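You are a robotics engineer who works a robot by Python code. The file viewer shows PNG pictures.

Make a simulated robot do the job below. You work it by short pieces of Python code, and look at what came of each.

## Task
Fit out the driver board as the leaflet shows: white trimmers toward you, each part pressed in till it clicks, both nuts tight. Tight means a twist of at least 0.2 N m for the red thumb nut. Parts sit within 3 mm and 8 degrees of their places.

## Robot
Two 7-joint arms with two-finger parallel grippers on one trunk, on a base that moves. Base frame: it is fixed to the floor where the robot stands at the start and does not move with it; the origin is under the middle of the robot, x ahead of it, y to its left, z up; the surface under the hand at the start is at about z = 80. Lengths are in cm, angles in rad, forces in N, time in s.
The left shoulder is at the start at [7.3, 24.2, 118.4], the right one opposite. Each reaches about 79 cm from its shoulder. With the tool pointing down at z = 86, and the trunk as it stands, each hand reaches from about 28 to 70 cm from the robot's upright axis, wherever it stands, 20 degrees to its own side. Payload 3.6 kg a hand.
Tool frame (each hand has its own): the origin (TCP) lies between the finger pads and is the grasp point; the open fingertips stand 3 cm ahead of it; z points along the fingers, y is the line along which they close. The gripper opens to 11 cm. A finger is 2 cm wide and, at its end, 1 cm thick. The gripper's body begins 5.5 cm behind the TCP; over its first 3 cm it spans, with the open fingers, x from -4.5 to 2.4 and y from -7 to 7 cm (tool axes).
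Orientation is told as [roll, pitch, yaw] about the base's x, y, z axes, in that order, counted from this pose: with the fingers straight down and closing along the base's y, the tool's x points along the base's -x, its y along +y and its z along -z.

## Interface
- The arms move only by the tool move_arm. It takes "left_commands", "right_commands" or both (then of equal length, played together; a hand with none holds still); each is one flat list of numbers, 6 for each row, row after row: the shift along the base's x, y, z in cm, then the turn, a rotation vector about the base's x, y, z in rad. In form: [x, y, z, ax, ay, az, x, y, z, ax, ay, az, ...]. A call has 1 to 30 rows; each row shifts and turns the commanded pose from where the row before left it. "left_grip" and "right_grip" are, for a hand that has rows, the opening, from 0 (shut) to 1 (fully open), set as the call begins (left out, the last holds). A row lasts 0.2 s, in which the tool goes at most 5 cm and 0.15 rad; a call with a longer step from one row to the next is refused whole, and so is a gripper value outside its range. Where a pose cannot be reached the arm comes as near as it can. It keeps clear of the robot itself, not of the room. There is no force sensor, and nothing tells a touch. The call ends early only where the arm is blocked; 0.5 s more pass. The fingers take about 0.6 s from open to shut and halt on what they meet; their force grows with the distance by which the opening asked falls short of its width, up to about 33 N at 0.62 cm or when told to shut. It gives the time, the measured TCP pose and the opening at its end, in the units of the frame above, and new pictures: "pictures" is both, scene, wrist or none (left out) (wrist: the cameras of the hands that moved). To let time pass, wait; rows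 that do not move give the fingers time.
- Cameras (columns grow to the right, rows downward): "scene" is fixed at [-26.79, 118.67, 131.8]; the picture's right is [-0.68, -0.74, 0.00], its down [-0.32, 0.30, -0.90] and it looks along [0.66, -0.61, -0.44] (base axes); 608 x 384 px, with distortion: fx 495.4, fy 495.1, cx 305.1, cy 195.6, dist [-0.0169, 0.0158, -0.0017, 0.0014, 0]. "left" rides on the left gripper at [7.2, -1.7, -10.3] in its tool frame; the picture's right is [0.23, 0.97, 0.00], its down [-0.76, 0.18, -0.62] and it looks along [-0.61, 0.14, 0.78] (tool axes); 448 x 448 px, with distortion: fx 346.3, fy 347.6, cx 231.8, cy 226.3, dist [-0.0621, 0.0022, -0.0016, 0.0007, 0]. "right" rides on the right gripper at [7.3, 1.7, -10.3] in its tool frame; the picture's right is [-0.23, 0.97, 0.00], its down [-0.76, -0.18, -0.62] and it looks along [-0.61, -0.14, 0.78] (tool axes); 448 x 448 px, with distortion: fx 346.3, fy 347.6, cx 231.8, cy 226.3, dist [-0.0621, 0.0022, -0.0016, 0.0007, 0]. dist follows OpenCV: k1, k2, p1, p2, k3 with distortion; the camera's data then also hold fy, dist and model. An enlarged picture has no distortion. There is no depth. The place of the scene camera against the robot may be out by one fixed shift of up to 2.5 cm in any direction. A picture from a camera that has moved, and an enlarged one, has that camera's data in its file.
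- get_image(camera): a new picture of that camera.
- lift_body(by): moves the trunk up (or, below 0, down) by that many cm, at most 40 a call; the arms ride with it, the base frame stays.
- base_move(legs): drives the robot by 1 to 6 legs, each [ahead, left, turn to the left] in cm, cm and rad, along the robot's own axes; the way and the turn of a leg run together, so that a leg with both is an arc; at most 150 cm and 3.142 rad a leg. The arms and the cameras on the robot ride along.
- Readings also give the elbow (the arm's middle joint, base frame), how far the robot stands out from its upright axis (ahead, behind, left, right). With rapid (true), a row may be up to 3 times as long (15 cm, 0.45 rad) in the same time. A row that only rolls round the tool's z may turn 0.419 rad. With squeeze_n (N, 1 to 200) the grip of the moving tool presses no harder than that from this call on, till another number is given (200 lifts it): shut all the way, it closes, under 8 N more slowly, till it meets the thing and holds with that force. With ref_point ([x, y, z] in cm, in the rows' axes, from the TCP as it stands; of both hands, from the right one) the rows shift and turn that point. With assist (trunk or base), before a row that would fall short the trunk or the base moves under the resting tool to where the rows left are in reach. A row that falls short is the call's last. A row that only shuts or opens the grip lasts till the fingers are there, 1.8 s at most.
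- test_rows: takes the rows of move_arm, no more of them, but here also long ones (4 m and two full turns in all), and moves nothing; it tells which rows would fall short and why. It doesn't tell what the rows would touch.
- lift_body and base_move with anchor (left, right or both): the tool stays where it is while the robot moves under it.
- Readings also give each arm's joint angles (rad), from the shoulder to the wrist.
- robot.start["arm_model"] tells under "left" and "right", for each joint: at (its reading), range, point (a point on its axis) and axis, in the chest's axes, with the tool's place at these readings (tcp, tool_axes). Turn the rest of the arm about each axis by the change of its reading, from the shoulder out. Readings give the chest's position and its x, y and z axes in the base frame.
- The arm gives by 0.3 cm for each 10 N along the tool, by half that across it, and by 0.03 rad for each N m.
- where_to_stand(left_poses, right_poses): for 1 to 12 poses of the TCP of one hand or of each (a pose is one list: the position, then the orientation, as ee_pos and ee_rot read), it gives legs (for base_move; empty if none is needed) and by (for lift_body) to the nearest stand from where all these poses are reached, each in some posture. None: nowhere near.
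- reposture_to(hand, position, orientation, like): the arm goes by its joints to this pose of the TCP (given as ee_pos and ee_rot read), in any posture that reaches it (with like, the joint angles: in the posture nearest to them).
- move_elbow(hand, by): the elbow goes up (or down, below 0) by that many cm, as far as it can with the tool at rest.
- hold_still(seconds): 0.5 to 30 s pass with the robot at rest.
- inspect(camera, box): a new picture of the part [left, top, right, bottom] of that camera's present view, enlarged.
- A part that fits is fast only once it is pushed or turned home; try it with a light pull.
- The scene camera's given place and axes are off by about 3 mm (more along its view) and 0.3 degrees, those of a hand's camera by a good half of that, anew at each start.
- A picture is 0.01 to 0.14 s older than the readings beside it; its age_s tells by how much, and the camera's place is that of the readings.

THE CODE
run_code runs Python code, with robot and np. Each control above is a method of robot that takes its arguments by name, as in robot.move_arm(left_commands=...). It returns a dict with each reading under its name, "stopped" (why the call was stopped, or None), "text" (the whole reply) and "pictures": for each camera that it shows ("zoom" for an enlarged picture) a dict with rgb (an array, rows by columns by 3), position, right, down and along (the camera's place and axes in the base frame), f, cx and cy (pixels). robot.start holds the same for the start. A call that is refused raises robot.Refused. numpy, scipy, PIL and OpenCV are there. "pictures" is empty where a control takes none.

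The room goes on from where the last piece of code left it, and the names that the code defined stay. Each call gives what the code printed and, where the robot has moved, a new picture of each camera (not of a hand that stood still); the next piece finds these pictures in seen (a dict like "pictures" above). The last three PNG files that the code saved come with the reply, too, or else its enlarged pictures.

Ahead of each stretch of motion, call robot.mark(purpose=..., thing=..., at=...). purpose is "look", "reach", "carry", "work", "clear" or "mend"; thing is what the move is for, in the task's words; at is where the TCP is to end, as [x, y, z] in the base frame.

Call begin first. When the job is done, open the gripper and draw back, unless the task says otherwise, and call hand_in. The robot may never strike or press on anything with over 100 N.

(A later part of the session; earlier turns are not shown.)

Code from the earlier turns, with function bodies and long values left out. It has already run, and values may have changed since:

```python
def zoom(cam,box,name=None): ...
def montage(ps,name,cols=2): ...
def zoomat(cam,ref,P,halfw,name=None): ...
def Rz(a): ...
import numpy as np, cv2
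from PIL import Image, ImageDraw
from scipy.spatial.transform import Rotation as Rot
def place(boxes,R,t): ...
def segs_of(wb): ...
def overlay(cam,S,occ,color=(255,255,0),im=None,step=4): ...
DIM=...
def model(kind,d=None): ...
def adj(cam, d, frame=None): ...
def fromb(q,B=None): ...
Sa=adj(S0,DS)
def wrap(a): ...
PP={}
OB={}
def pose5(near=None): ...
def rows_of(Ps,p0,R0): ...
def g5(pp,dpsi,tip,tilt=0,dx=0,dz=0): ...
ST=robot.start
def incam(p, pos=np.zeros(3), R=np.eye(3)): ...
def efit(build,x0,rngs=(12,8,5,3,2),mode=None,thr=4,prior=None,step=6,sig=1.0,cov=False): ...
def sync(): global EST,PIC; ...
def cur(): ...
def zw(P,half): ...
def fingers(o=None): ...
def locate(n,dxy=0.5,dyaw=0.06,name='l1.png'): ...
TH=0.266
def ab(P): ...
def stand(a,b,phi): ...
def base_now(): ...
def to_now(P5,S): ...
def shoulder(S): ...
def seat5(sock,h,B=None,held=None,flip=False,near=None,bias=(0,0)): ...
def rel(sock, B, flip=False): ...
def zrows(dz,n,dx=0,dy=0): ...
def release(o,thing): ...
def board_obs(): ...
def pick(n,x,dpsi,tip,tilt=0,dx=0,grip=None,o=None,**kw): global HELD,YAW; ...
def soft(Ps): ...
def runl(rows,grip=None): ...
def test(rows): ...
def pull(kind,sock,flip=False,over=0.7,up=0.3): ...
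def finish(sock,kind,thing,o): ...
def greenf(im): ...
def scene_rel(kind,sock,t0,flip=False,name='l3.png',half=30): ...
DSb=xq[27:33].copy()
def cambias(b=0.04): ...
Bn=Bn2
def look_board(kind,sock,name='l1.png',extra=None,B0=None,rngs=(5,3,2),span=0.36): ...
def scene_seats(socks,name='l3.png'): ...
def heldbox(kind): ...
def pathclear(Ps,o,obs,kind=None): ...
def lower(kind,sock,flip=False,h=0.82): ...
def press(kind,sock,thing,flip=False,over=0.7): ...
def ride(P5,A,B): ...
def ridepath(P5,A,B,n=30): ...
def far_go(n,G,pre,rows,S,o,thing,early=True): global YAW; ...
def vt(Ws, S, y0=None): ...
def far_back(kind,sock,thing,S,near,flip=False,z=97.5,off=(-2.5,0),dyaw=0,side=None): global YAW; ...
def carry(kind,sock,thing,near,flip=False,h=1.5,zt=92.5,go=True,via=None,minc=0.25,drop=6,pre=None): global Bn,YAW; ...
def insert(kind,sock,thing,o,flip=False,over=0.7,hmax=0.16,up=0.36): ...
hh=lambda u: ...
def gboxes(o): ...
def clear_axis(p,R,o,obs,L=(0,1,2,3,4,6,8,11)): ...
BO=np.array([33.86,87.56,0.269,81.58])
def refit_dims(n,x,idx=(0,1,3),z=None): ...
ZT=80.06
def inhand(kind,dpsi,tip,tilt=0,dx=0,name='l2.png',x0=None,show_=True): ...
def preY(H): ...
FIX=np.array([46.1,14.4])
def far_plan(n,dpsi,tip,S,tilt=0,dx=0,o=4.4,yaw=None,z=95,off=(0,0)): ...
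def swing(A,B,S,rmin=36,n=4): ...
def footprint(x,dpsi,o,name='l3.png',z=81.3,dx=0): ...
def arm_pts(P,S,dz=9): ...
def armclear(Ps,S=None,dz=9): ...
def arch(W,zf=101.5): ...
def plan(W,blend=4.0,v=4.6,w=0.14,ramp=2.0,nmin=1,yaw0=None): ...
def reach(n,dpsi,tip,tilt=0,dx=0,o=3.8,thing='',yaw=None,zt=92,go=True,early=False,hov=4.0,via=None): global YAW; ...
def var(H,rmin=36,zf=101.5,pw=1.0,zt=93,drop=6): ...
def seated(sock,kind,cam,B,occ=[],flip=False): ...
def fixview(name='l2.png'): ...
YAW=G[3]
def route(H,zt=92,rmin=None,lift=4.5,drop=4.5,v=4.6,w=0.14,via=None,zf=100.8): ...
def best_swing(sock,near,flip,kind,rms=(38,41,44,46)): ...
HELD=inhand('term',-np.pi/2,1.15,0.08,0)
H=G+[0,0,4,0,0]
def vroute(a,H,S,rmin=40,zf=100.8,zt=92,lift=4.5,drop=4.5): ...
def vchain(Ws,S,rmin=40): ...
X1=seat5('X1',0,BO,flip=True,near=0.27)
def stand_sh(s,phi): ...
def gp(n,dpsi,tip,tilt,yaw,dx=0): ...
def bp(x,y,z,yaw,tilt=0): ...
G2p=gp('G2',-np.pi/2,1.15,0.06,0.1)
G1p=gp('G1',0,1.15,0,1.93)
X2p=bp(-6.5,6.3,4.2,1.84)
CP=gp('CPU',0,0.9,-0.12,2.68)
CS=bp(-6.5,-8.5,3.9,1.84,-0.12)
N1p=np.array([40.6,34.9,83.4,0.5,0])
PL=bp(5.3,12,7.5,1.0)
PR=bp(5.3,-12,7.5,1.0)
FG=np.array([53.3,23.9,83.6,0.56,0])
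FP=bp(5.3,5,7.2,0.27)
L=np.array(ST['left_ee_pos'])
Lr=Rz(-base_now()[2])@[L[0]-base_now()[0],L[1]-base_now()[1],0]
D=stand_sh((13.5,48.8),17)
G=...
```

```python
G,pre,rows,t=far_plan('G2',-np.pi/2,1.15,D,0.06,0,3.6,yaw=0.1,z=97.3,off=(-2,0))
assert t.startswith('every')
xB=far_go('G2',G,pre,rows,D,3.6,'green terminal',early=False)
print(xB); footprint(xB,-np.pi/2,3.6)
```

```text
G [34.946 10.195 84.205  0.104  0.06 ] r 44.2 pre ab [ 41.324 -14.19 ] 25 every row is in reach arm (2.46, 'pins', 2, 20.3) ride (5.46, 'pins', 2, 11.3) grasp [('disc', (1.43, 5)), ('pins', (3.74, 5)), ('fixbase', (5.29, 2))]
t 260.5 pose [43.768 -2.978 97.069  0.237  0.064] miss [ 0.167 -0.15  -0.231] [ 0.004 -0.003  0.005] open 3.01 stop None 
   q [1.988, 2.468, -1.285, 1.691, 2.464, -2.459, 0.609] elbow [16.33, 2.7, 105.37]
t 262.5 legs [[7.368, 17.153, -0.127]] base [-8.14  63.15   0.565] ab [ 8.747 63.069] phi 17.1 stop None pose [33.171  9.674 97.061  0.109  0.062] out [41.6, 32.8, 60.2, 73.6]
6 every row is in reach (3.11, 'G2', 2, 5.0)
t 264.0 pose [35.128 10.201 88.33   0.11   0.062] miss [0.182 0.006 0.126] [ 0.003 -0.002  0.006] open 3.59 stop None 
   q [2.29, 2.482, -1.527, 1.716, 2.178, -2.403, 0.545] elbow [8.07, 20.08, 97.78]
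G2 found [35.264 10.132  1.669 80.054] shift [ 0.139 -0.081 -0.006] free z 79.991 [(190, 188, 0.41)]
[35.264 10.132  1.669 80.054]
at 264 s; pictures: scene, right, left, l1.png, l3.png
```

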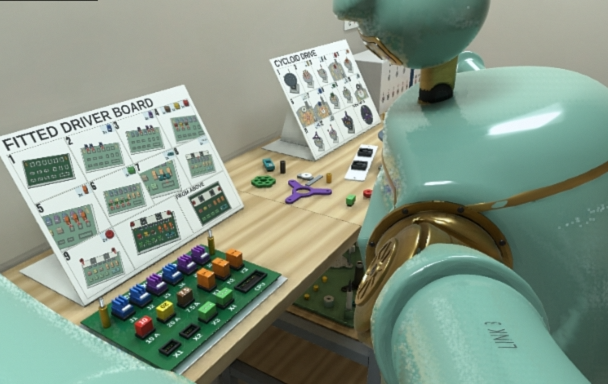

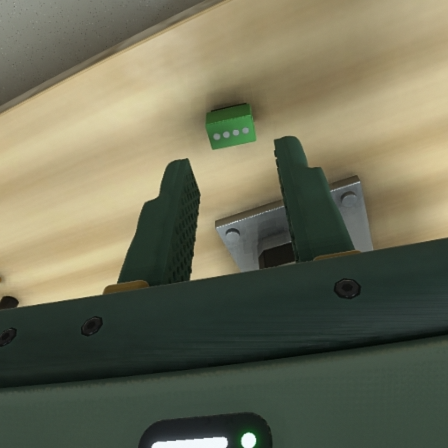

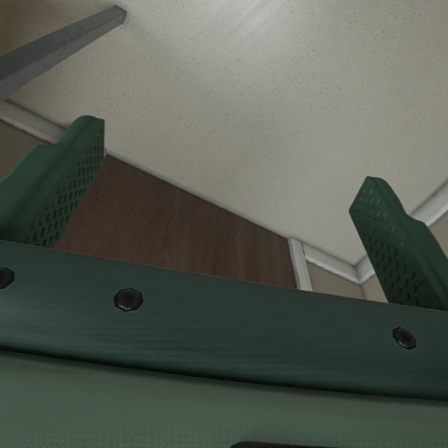

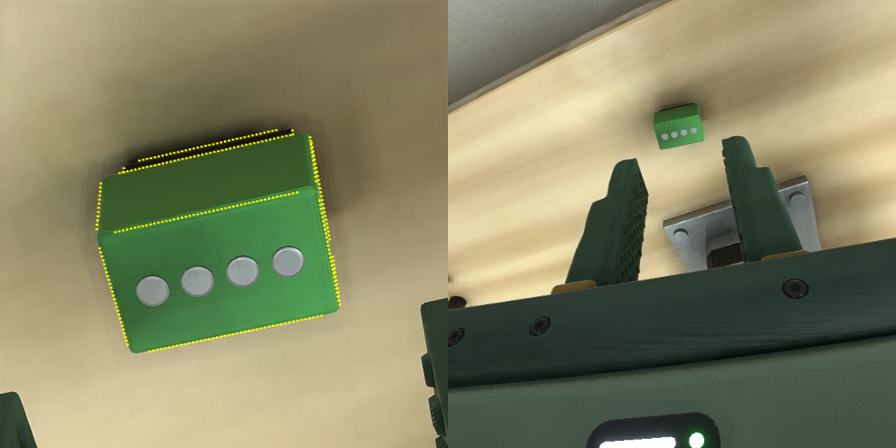

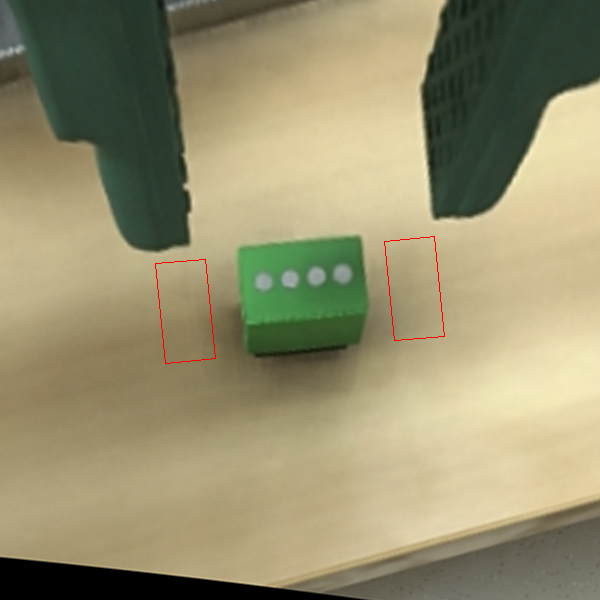

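```python
SCENE_OK=True
scene_seats(['J6','F1','F2','F3','K1','K2','K3','X3','X4'])
p=zoom('scene',[70,220,300,365],'l1.png')
p=zoom('scene',[70,160,250,300],'l2.png')
```

```text
J6 [0.001 0.001 0.036] [-0.002  0.002  0.005] [(244, 227, 0.55)]
F1 [0.   0.   0.07] [-0.     0.     0.002] [(117, 89, 0.64)]
F2 [0.    0.    0.021] [-0.001  0.001 -0.001] [(108, 82, 0.86)]
F3 [0.    0.    0.071] [-0.     0.     0.001] [(105, 94, 0.53)]
K1 [0.    0.    0.108] [-0.001 -0.     0.008] [(123, 100, 1.1)]
K2 [-0.    -0.     0.116] [ 0.    -0.001 -0.002] [(117, 93, 1.08)]
K3 [0.    0.    0.019] [-0.     0.001  0.003] [(110, 94, 0.92)]
X3 [0.    0.    0.002] [-0.001  0.     0.   ] [(113, 78, 0.61)]
X4 [0.    0.    0.106] [-0.  0. -0.] [(104, 62, 0.6)]
at 264 s; pictures: l3.png, l1.png, l2.png
```

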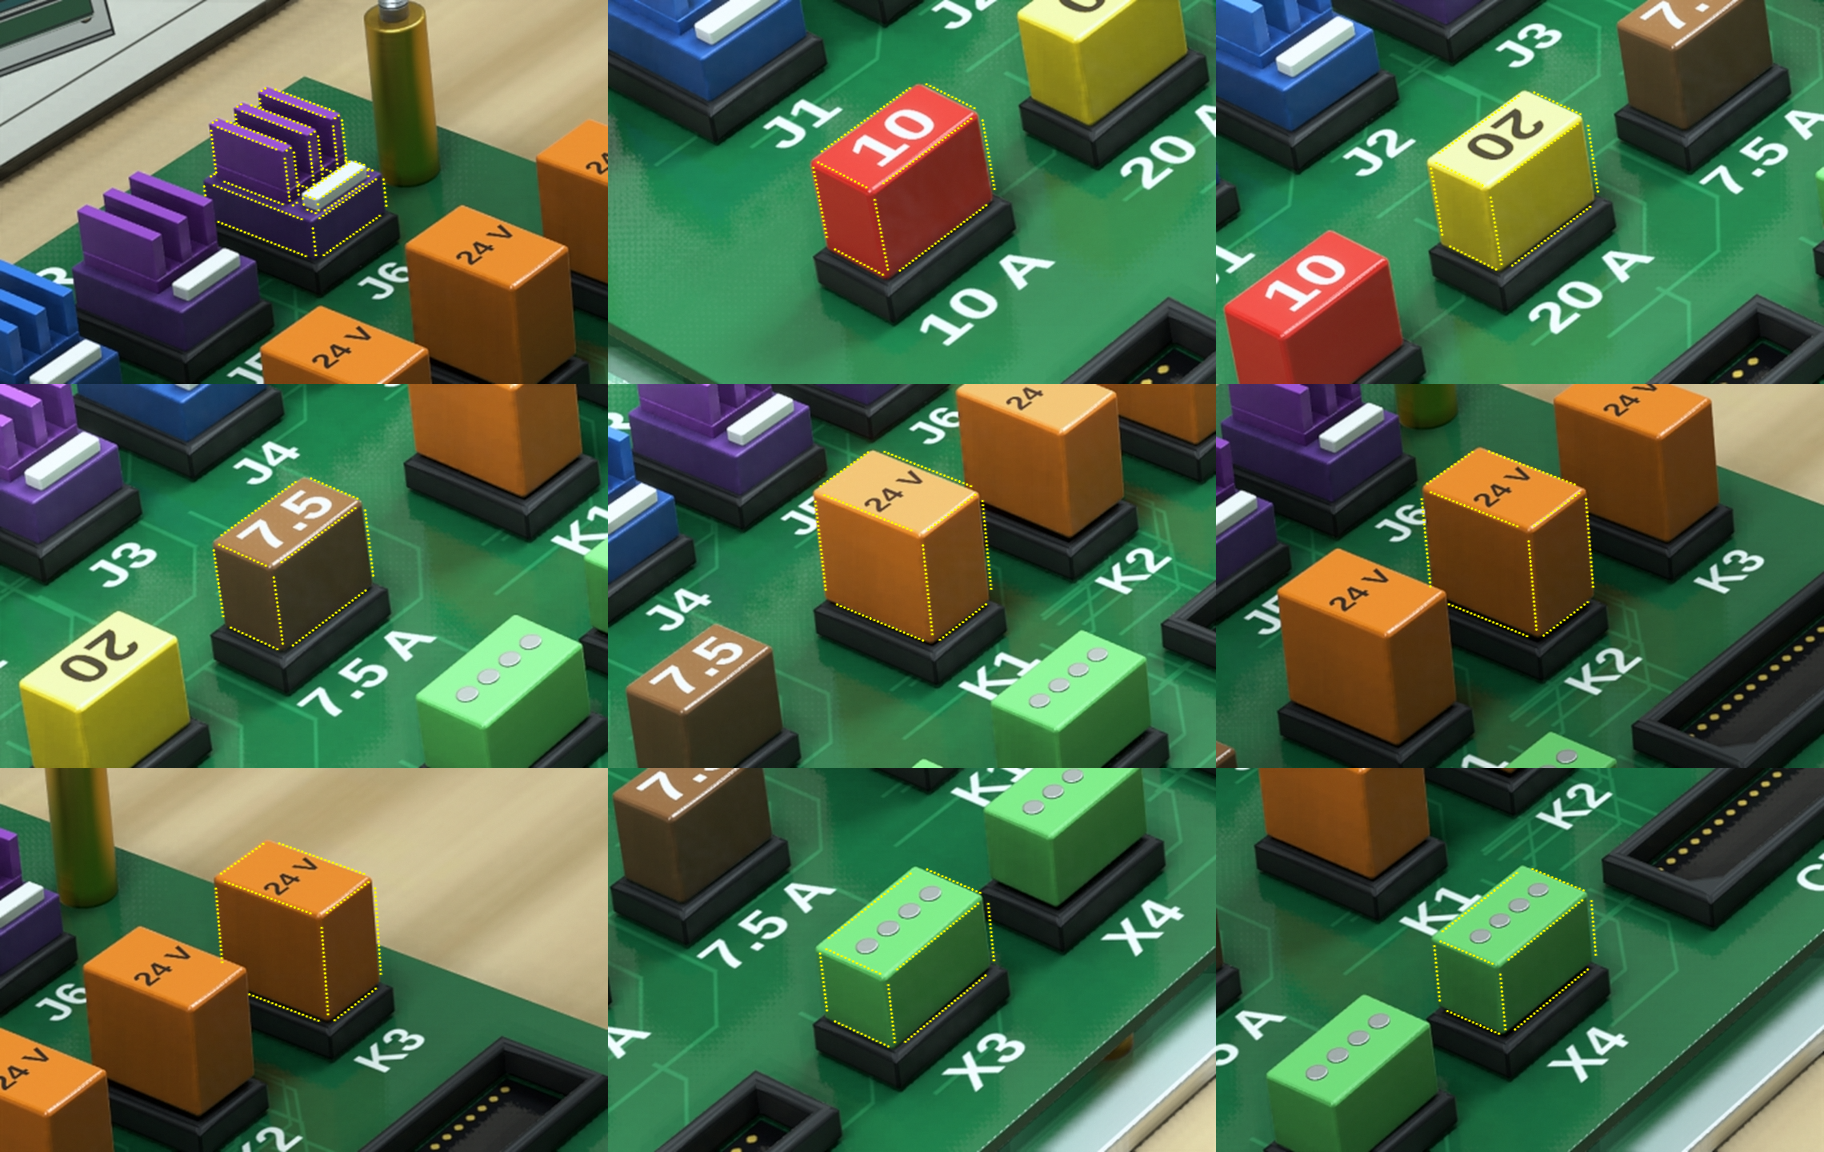

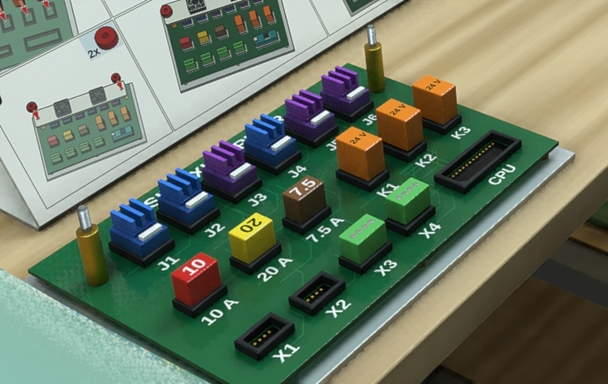

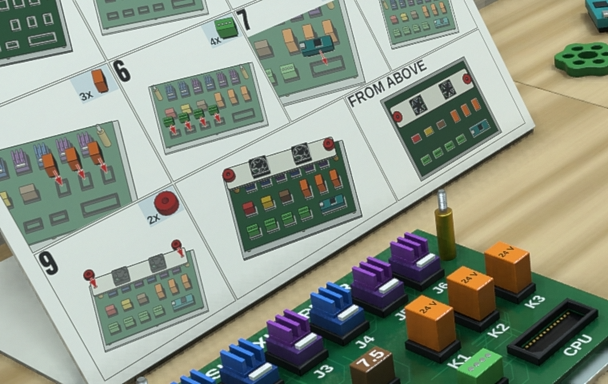

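```python
a=zoom('scene',[128,207,186,258]); b=zoom('scene',[180,180,238,230]); c=zoom('scene',[130,155,190,205]); d=zoom('scene',[168,140,226,190]); e=zoom('scene',[75,225,135,290]); f=zoom('scene',[160,95,215,150])
print([p['rgb'].shape for p in (a,b,c,d,e,f)])
def padto(im,h,w):
    o=np.zeros((h,w,3),np.uint8); o[:im.shape[0],:im.shape[1]]=im; return o
hh_=max(p['rgb'].shape[0] for p in (a,b,c,d,e,f)); ww_=max(p['rgb'].shape[1] for p in (a,b,c,d,e,f))
montage([padto(p['rgb'],hh_,ww_) for p in (a,b,c,d,e,f)],'l1.png',3)
p=zoom('scene',[335,135,395,215],'l2.png'); p=zoom('scene',[245,150,305,195],'l3.png')
```

```text
[(384, 608, 3), (384, 608, 3), (384, 608, 3), (384, 608, 3), (384, 608, 3), (384, 608, 3)]
at 264 s; pictures: l1.png, l2.png, l3.png
```

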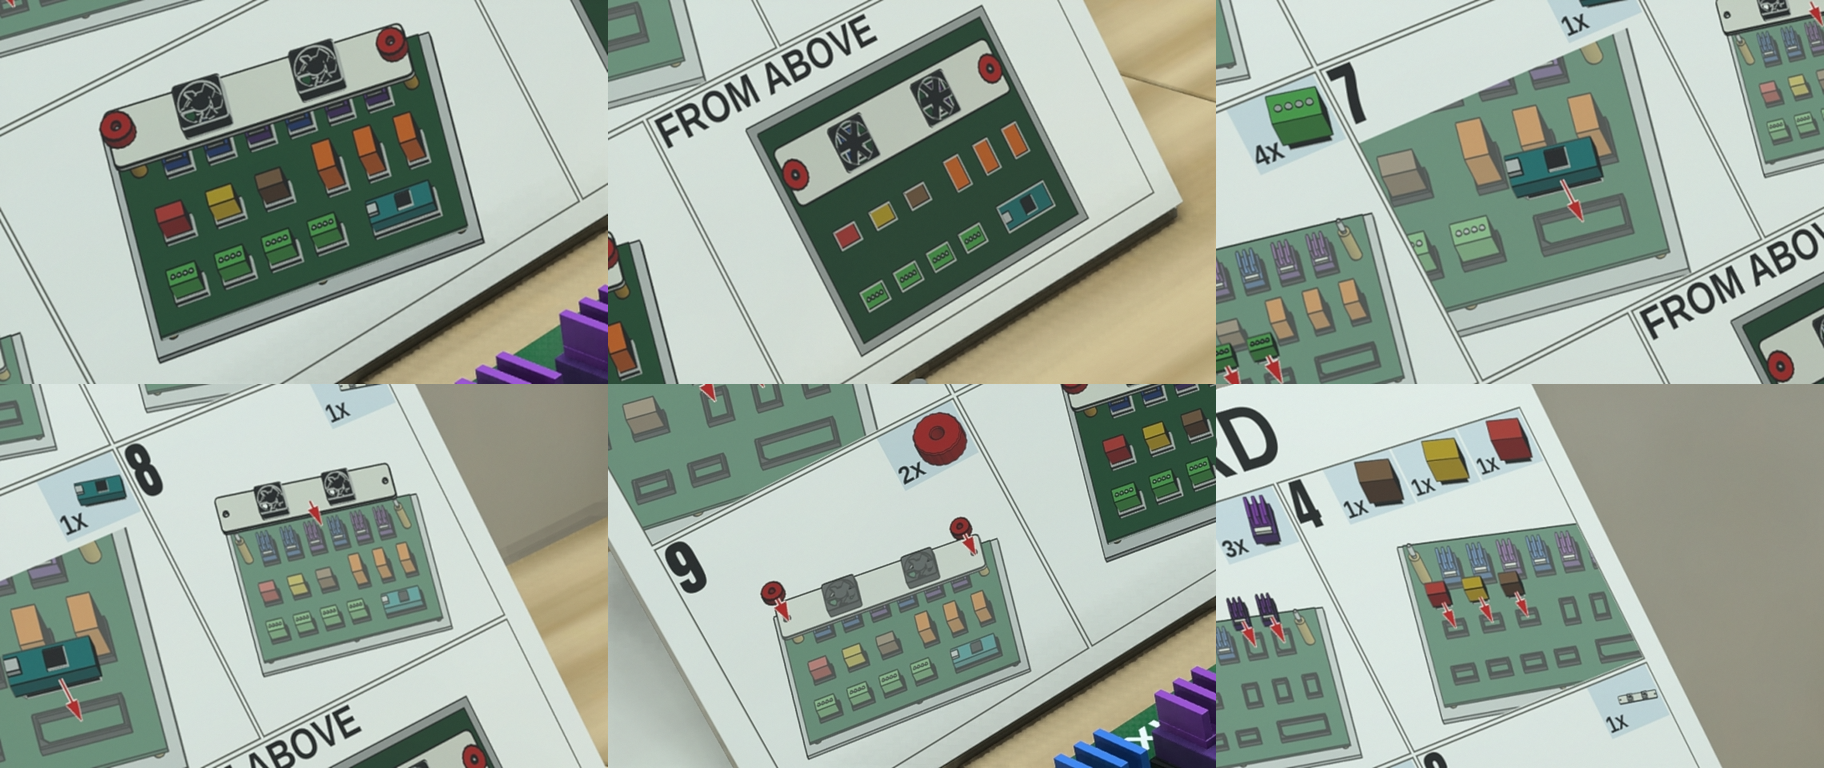

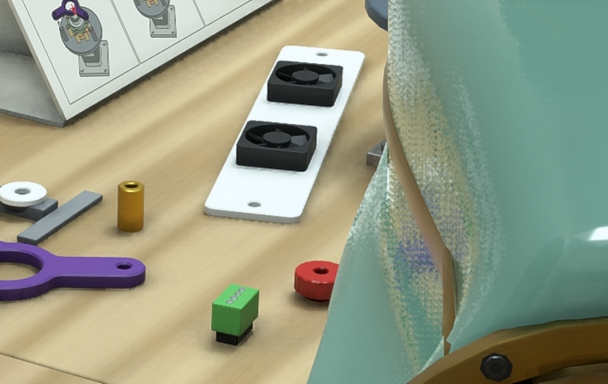

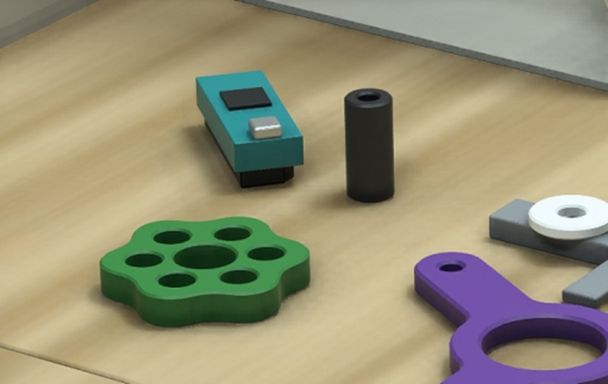

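```python
FANS=adj(zoomat('scene',Sa,[55.9,19.75,80.5],40),DSb)
pick('G2',xB,-np.pi/2,1.15,0.06,0)
Ps,rows=carry('term','X1','green terminal',0.27,flip=True,go=False)
print(best_swing('X1',0.27,True,'term'))
```

```text
5 (1.41, 'disc', 5, 4.0) every row is in reach
t 265.4 pose [35.125 10.193 84.12   0.093  0.056] miss [ 0.04   0.078 -0.079] [-0.006  0.003 -0.005] open 3.59 stop None 
   q [2.423, 2.524, -1.623, 1.707, 2.026, -2.375, 0.489] elbow [8.62, 21.1, 94.47]
t 266.0 pose [35.036 10.137 84.153  0.092  0.055] miss [-0.09  -0.056  0.033] [ 0.001  0.002 -0.001] open 2.29 stop None 
   q [2.421, 2.524, -1.621, 1.705, 2.028, -2.375, 0.487] elbow [8.63, 21.18, 94.62]
in hand [-0.089  0.014  0.049 -0.001 -0.002  0.002] [(119, 111, 0.59)]
opening 2.29
arm links (9.4, 0)
[24.604 95.677 87.269  0.271  0.058] 29 every row is in reach (0.86, 'pins', 9, 5.3) [('placed', (3.8, 0)), ('posts', (9.29, 5)), ('leaf1', (19.87, 0))]
{38: True, 41: True, 44: True, 46: True}
41
at 266 s; pictures: scene, right, l2.png
```

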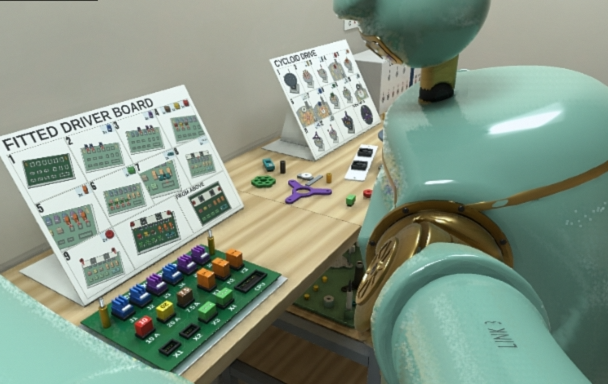

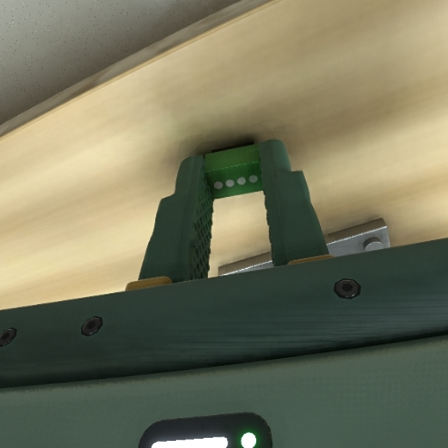

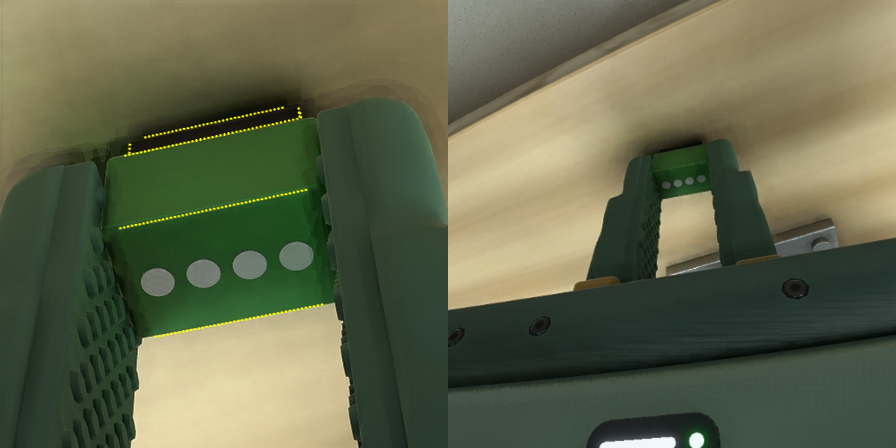

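```python
for rm in (32,34,36,38):
    RMIN=rm; Ps,rows=carry('term','X1','green terminal',0.27,flip=True,go=False); print(rm,pathclear(Ps,2.3,{k:OB[k] for k in('pins','disc')},'term'))
print(Ps[:10])
```

```text
arm links (9.4, 0)
[24.604 95.677 87.269  0.271  0.058] 27 every row is in reach (1.34, 'disc', 5, 0.0) [('placed', (3.8, 0)), ('posts', (9.29, 5)), ('leaf1', (19.87, 0))]
32 (2.88, 'disc', 4, 0.0)
arm links (9.4, 0)
[24.604 95.677 87.269  0.271  0.058] 28 every row is in reach (1.34, 'disc', 5, 0.0) [('placed', (3.8, 0)), ('posts', (9.29, 5)), ('leaf1', (19.87, 0))]
34 (2.86, 'disc', 4, 0.0)
arm links (9.4, 0)
[24.604 95.677 87.269  0.271  0.058] 28 every row is in reach (1.34, 'disc', 5, 0.0) [('placed', (3.8, 0)), ('posts', (9.29, 5)), ('leaf1', (19.87, 0))]
36 (2.89, 'disc', 4, 0.0)
arm links (9.4, 0)
[24.604 95.677 87.269  0.271  0.058] 29 every row is in reach (1.34, 'disc', 5, 0.0) [('placed', (3.8, 0)), ('posts', (9.29, 5)), ('leaf1', (19.87, 0))]
38 (1.52, 'pins', 9, 5.0)
[[ 35.036  10.137  85.698   0.092   0.055]
 [ 35.036  10.137  89.009   0.092   0.055]
 [ 35.079  10.234  93.417   0.093   0.055]
 [ 36.1    12.536  96.858   0.098   0.055]
 [ 37.741  16.209  98.673   0.106   0.055]
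 [ 39.724  19.945  99.908   0.114   0.055]
 [ 42.114  23.625 100.313   0.122   0.056]
 [ 44.724  27.168 100.009   0.13    0.056]
 [ 47.005  30.922  99.593   0.137   0.056]
 [ 48.826  34.919  99.18    0.145   0.056]]
at 266 s; pictures: scene
```

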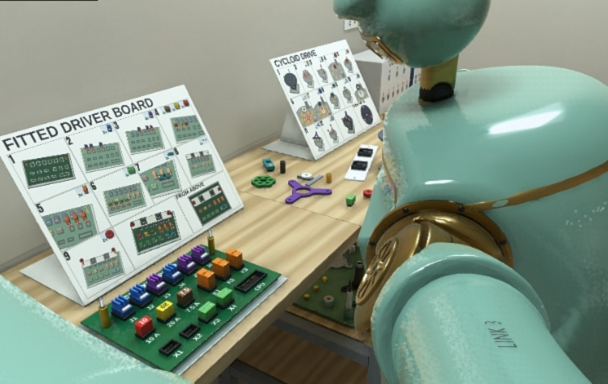

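```python
RMIN=34; SCENE_OK=False
t,w=carry('term','X1','green terminal',0.27,flip=True)
```

```text
arm links (9.4, 0)
[24.604 95.677 87.269  0.271  0.058] 28 every row is in reach (1.34, 'disc', 5, 0.0) [('placed', (3.8, 0)), ('posts', (9.29, 5)), ('leaf1', (19.87, 0))]
t 271.9 pose [24.42  95.615 87.231  0.271  0.064] miss [-0.184 -0.062 -0.038] [ 0.001 -0.005 -0.001] open 2.28 stop None 
   q [1.705, -0.075, -1.497, 1.538, 2.077, -2.056, 2.588] elbow [37.32, 70.0, 104.2]
in hand [ 0.046 -0.007  0.023 -0.    -0.002  0.   ] [(119, 113, 0.67)]
board d [ 0.076 -0.045 -0.001 -0.037] [-0.001  0.   ] sd [0.024 0.018 0.002 0.04 ] [(65, 60, 0.29), (83, 71, 0.1), (24, 24, 0.12)]
rel [-0.289  0.037  1.476] [ 0.001 -0.007  0.   ]
at 272 s; pictures: scene, right, l2.png, l1.png
```

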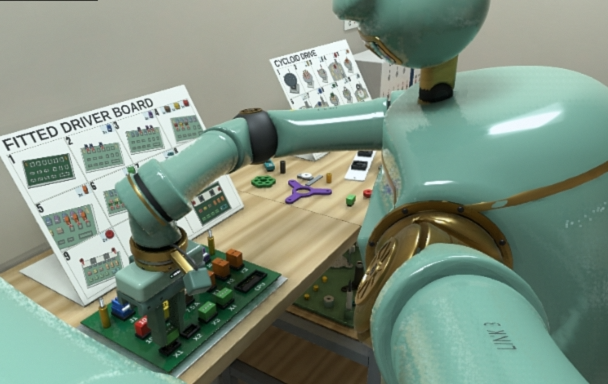

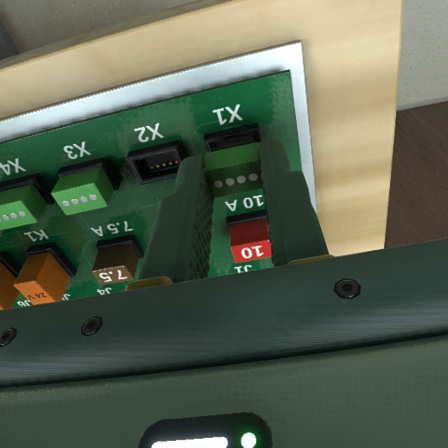

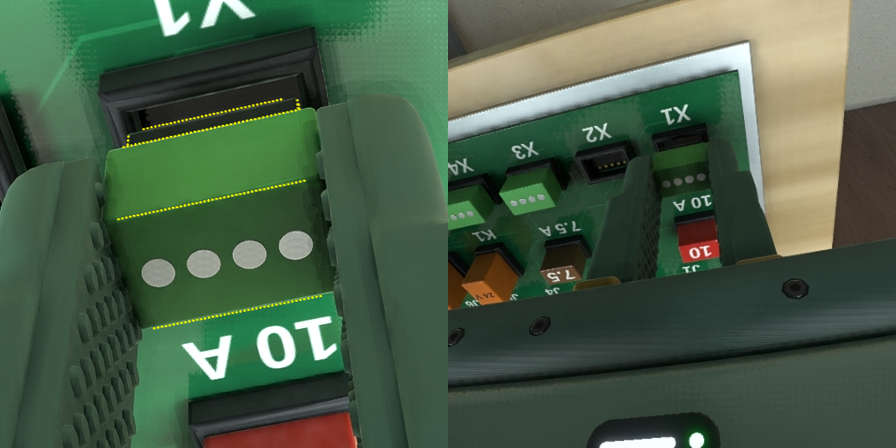

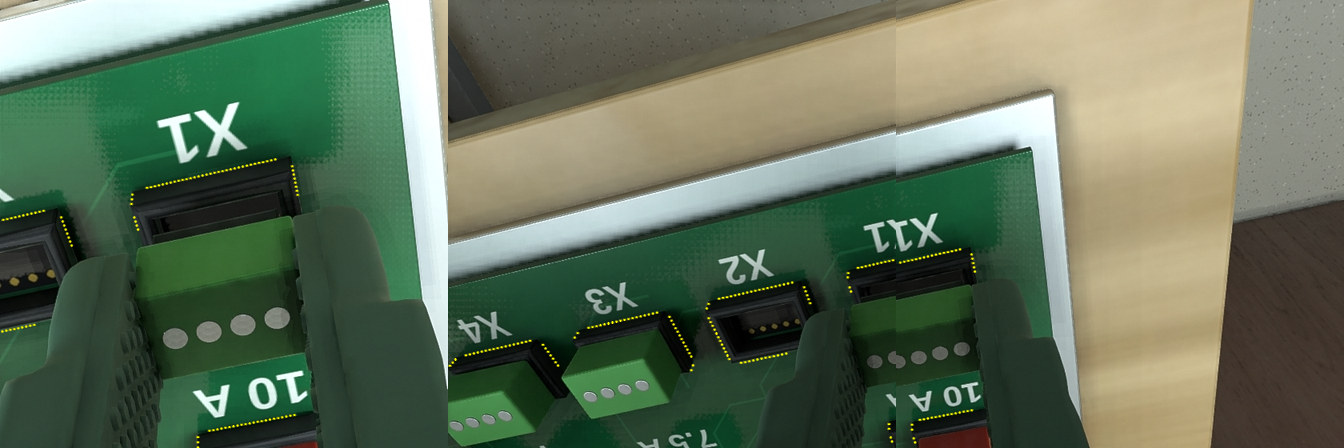

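```python
ok=insert('term','X1','green terminal',3.2,flip=True,hmax=0.2); print(ok)
p=zoom('scene',[135,310,215,370],'l3.png')
```

```text
t 272.9 pose [24.747 95.678 86.649  0.272  0.057] miss [0.047 0.026 0.072] [-0.    -0.     0.002] open 2.28 stop None 
   q [1.689, -0.07, -1.497, 1.531, 2.061, -2.046, 2.567] elbow [37.32, 69.63, 103.65]
in hand [ 0.003  0.     0.005  0.    -0.004 -0.   ] [(119, 119, 0.3)]
board d [ 0.144  0.018 -0.001 -0.025] [-0.  0.] sd [0.027 0.021 0.002 0.043] [(60, 56, 0.32), (81, 69, 0.09), (23, 23, 0.56)]
rel [-0.068 -0.03   0.873] [ 0.001 -0.004  0.002]
correction [ 0.036  0.039 -0.079 -0.002 -0.004]
t 274.3 pose [24.724 95.714 85.908  0.273  0.056] miss [-0.059 -0.004  0.832] [ 0.005 -0.002  0.003] open 2.28 stop None 
   q [1.67, -0.072, -1.503, 1.522, 2.033, -2.032, 2.553] elbow [37.07, 69.57, 102.99]
in hand [-0.002  0.001  0.019  0.    -0.    -0.   ] [(119, 109, 0.87)]
board d [ 0.146 -0.001 -0.001 -0.023] [-0.001  0.   ] sd [0.029 0.025 0.002 0.041] [(50, 49, 0.25), (74, 65, 0.05), (21, 21, 0.08)]
rel [-0.078  0.051  0.115] [ 0.005 -0.003  0.003]
t 275.2 pose [24.69  95.718 85.89   0.273  0.049] miss [-0.034  0.005 -1.079] [-0.006  0.005  0.   ] open 2.28 stop None 
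   q [1.677, -0.07, -1.506, 1.524, 2.047, -2.032, 2.555] elbow [37.02, 69.82, 103.19]
in hand [-0.012 -0.001  0.019  0.    -0.001 -0.   ] [(119, 100, 0.66)]
board d [ 0.085 -0.014 -0.    -0.033] [-0.001  0.   ] sd [0.029 0.025 0.002 0.043] [(50, 49, 0.31), (74, 65, 0.08), (21, 20, 0.17)]
rel [-0.056  0.045  0.089] [0.001 0.003 0.003]
t 275.8 pose [24.884 95.581 86.166  0.271  0.049] miss [ 0.194 -0.138  0.277] [-0.     0.    -0.002] open 3.19 stop None 
   q [1.681, -0.068, -1.503, 1.522, 2.053, -2.033, 2.553] elbow [37.13, 69.7, 103.42]
board d [ 0.1   -0.117 -0.001  0.036] [0. 0.] sd [0.021 0.015 0.002 0.035] [(69, 64, 0.23), (74, 63, 0.06), (36, 34, 0.1)]
seated X1 [ 0.     0.001 -0.013 -0.001  0.    -0.   ] [(163, 153, 0.66)] hand [ 0.1   -0.042  0.287]
True
at 276 s; pictures: scene, right, l1.png, l3.png
```

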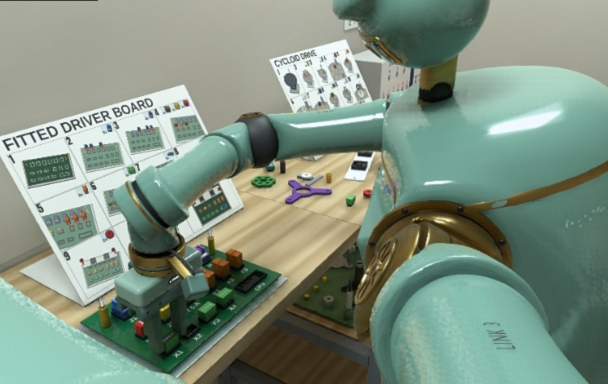

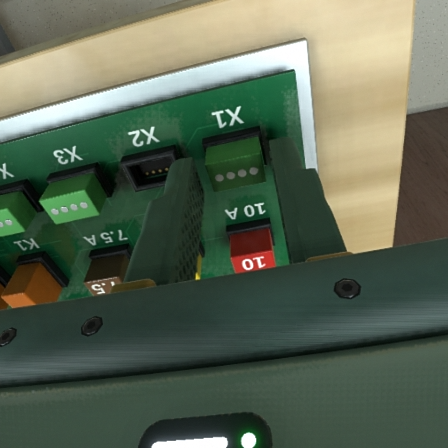

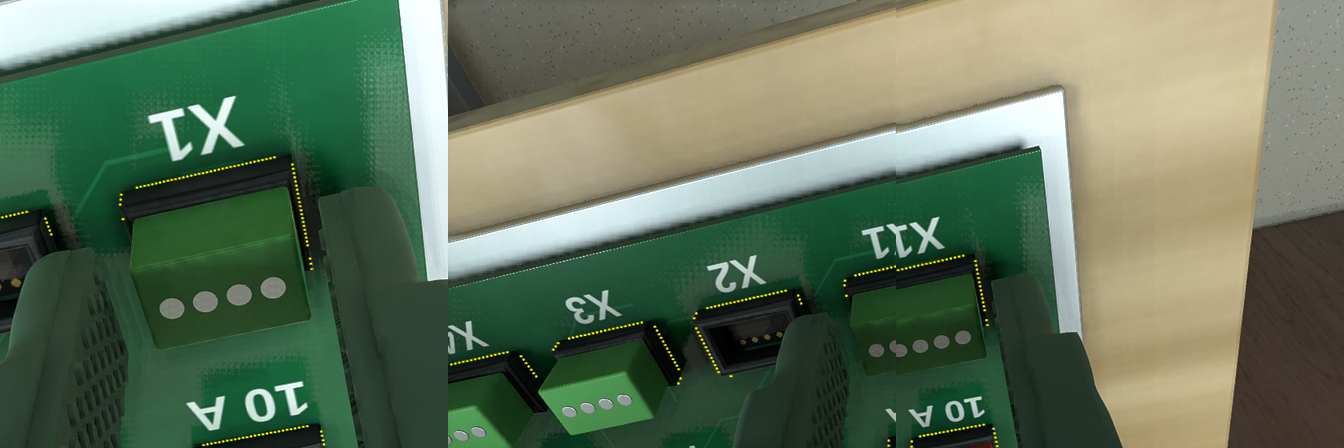

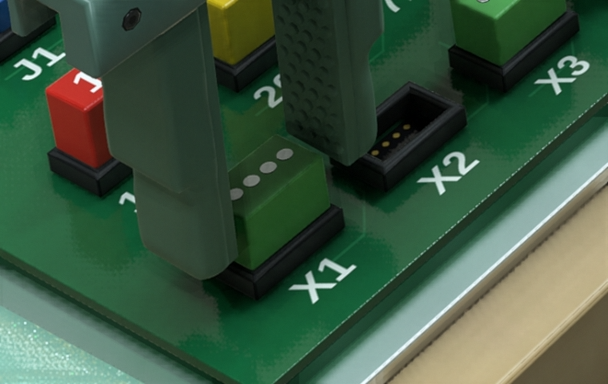

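```python
RMIN=34
Ps,rows=reach('G1',0,1.15,0,0,3.2,'green terminal',yaw=1.93,go=False)
if test(np.vstack([rows,[0,0,-4.3,0,0,0]])).startswith('every'):
    xB=reach('G1',0,1.15,0,0,3.2,'green terminal',yaw=1.93); print(xB); footprint(xB,0,3.2)
```

```text
arm links (10.7, 13)
[40.341 41.322 84.21   1.927  0.   ] 20 every row is in reach path (0.95, 'placed', 2, 0.0) grasp [('N1', (3.76, 2)), ('silver0', (7.23, 3)), ('brass0', (9.89, 1))] links (12.1, 0)
arm links (10.7, 13)
[40.341 41.322 84.21   1.927  0.   ] 20 every row is in reach path (0.95, 'placed', 2, 0.0) grasp [('N1', (3.76, 2)), ('silver0', (7.23, 3)), ('brass0', (9.89, 1))] links (12.1, 0)
t 280.3 pose [40.296 41.436 88.116  1.92   0.003] miss [-0.045  0.114 -0.094] [ 0.002  0.002 -0.008] open 3.19 stop None 
   q [1.607, 1.972, -1.442, 2.398, 2.117, -1.752, -0.379] elbow [22.01, 18.98, 110.45]
G1 found [40.337 41.187  1.93  80.059] shift [-0.004 -0.135  0.002] free z 80.042 [(175, 156, 0.35)]
[40.337 41.187  1.93  80.059]
at 280 s; pictures: scene, right, l1.png, l3.png
```

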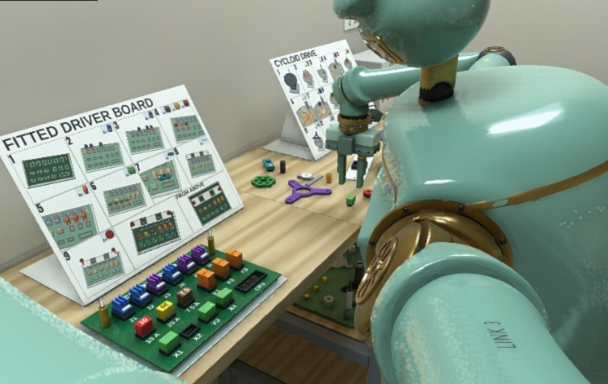

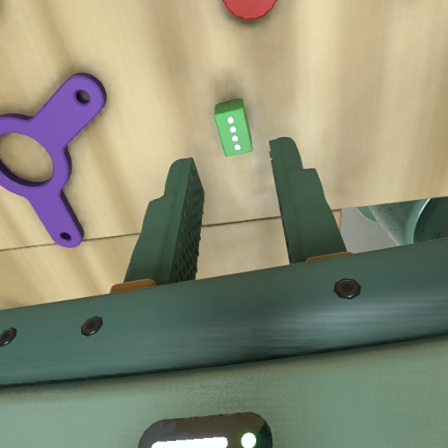

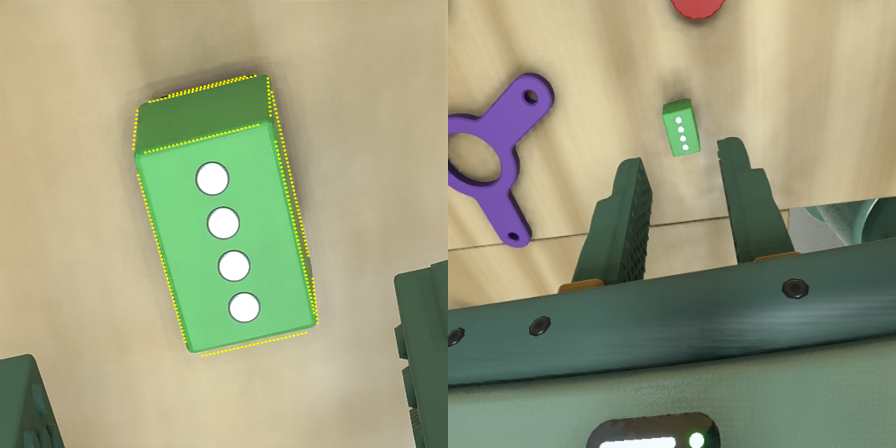

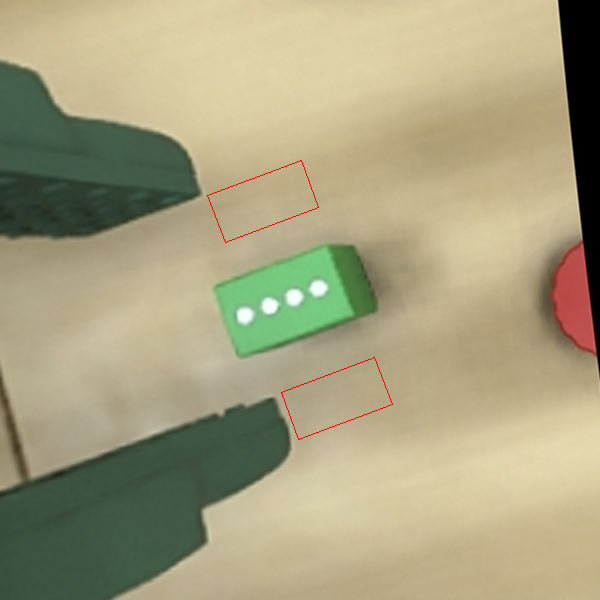

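```python
DIM['term'][0]=2.34; DIM['term'][1]=1.474; DIM['term'][3]=2.118
xB=locate('G1')
pick('G1',xB,0,1.15,0,0)
Ps,rows=carry('term','X2','green terminal',1.84,flip=True,go=False)
if test(rows).startswith('every'): t,w=carry('term','X2','green terminal',1.84,flip=True)
```

```text
G1 found [40.335 41.166  1.92  80.057] shift [-0.006 -0.156 -0.007] free z 80.024 [(176, 175, 0.28)]
4 (3.63, 'N1', 2, 2.7) every row is in reach
t 281.3 pose [40.297 41.092 84.169  1.93   0.002] miss [-0.038 -0.074 -0.038] [0.001 0.002 0.01 ] open 3.19 stop None 
   q [1.581, 1.953, -1.58, 2.382, 1.939, -1.6, -0.445] elbow [22.69, 18.96, 110.35]
t 281.9 pose [40.308 41.112 84.139  1.93   0.002] miss [ 0.01  0.02 -0.03] [-0.  0. -0.] open 1.36 stop None 
   q [1.581, 1.951, -1.58, 2.381, 1.937, -1.599, -0.445] elbow [22.69, 18.96, 110.35]
in hand [ 0.024  0.02  -0.006  0.     0.    -0.   ] [(83, 83, 0.4)]
opening 1.36
arm links (10.7, 5)
[25.933 91.934 87.224  1.84   0.   ] 20 every row is in reach (1.64, 'placed', 9, 20.0) [('placed', (1.8, 2)), ('posts', (7.6, 4)), ('leaf1', (18.16, 4))]
arm links (10.7, 5)
[25.933 91.934 87.224  1.84   0.   ] 20 every row is in reach (1.64, 'placed', 9, 20.0) [('placed', (1.8, 2)), ('posts', (7.6, 4)), ('leaf1', (18.16, 4))]
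t 286.3 pose [25.948 91.921 87.313  1.837  0.   ] miss [ 0.015 -0.013  0.09 ] [ 0.    -0.001 -0.003] open 1.36 stop None 
   q [1.599, 0.045, -1.377, 1.676, 2.14, -2.213, 1.101] elbow [39.13, 66.35, 101.37]
in hand [0.06  0.016 0.012 0.    0.    0.   ] [(85, 54, 0.45)]
board d [ 0.02  -0.048 -0.    -0.012] [-0.     0.001] sd [0.008 0.011 0.001 0.024] [(39, 30, 0.41), (134, 134, 0.3), (33, 29, 0.11)]
rel [-0.007 -0.026  1.584] [-0.    -0.003 -0.002]
at 286 s; pictures: scene, right, l2.png, l1.png
```

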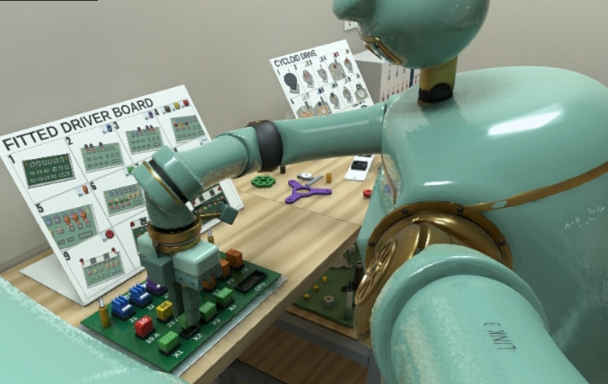

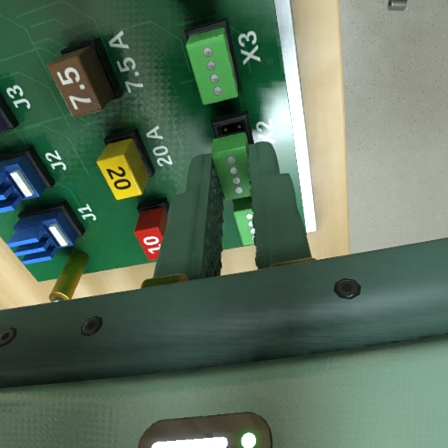

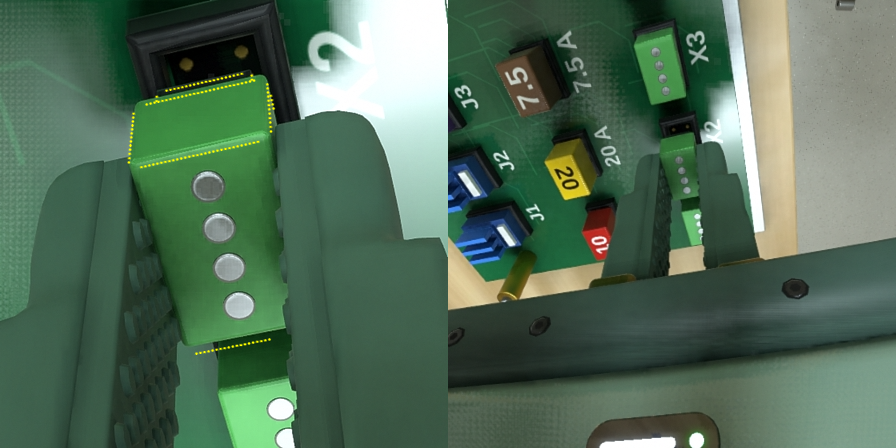

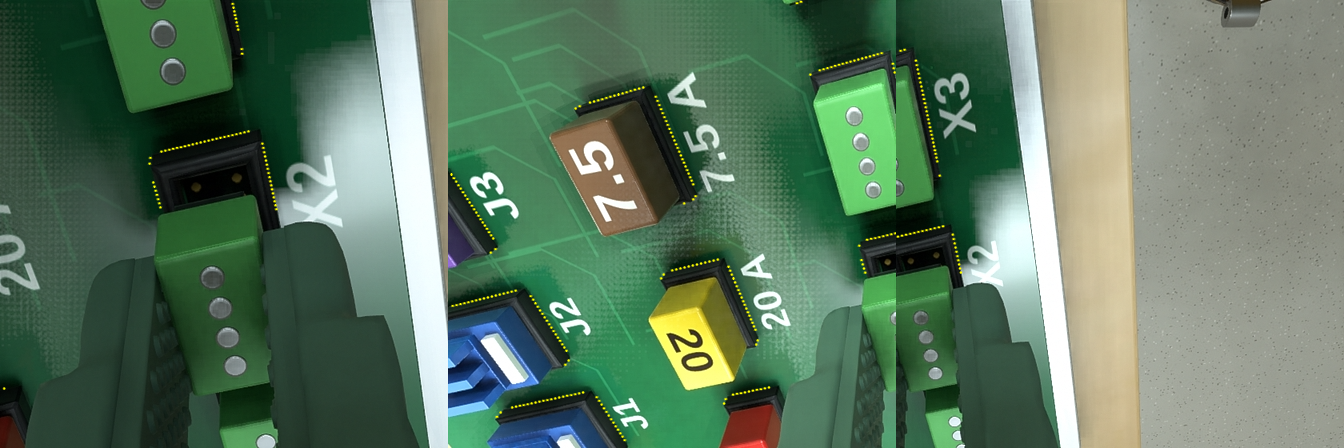

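```python
H0=HELD
HELD=inhand('term',0,1.15,0,0); print(HELD[1],H0[1]); print(rel('X2',Bn,True))
p=zoomat('scene',Sa,fromb([-6.5,6.3,2.2]),32,'l3.png')
```

```text
in hand [ 0.121  0.055  0.028  0.001 -0.     0.001] [(86, 74, 0.43)]
[0.121 0.055 4.178] [0.084 0.036 4.156]
(array([-0.025, -0.063,  1.562]), array([ 0.001, -0.003, -0.004]))
at 286 s; pictures: l2.png, l3.png
```

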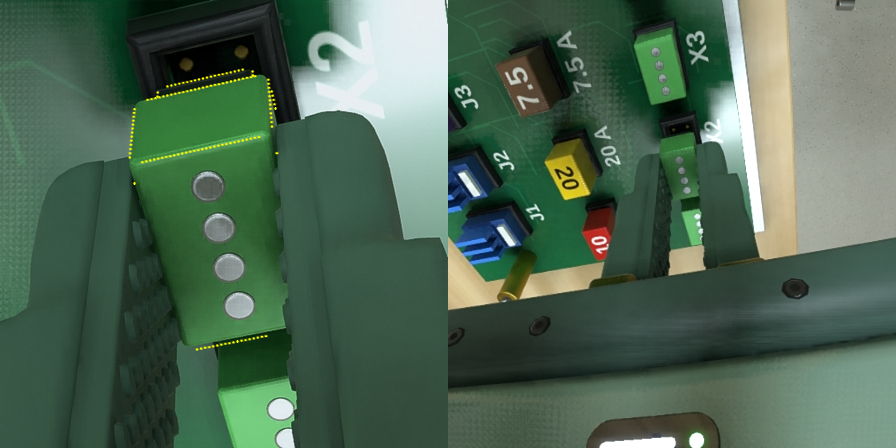

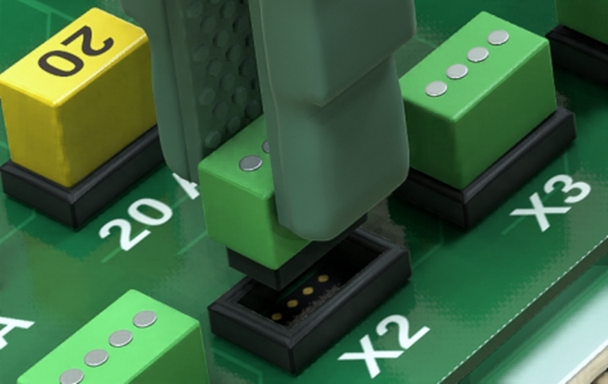

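```python
t0,w0=rel('X2',Bn,True)
d=scene_rel('term','X2',t0,True)
# joint fit with free lean
c3=EST[0]+EST[1]@(HELD[1]+HELD[0]@[0,0,1.4]); camh=incam(zw(c3,56)); fo=[(EST[1].T@R,EST[1].T@(c-EST[0]),h) for R,c,h in fingers()]
def fn(x):
    wb=place(model('term'),Rot.from_rotvec(x[3:6]).as_matrix()@HELD[0],HELD[1]+x[:3]); return segs_of(wb),wb+fo
x,info=efit(lambda x:[(camh,)+fn(x)],np.zeros(6),rngs=(7,4,3,2),prior=lambda x:x/[.2,.04,.06,.005,.08,.006],sig=2); print(x,info)
Image.fromarray(cv2.resize(overlay(camh,*fn(x)),None,fx=2,fy=2)).save('l2.png')
```

```text
scene: board [-0.022  0.031] [(120, 103, 0.36)] part shift [-0.    -0.019  0.006] [(47, 11, 0.15)]
[-0.017  0.003  0.002  0.001 -0.014 -0.001] [(86, 74, 0.39)]
at 286 s; pictures: l3.png, l2.png
```

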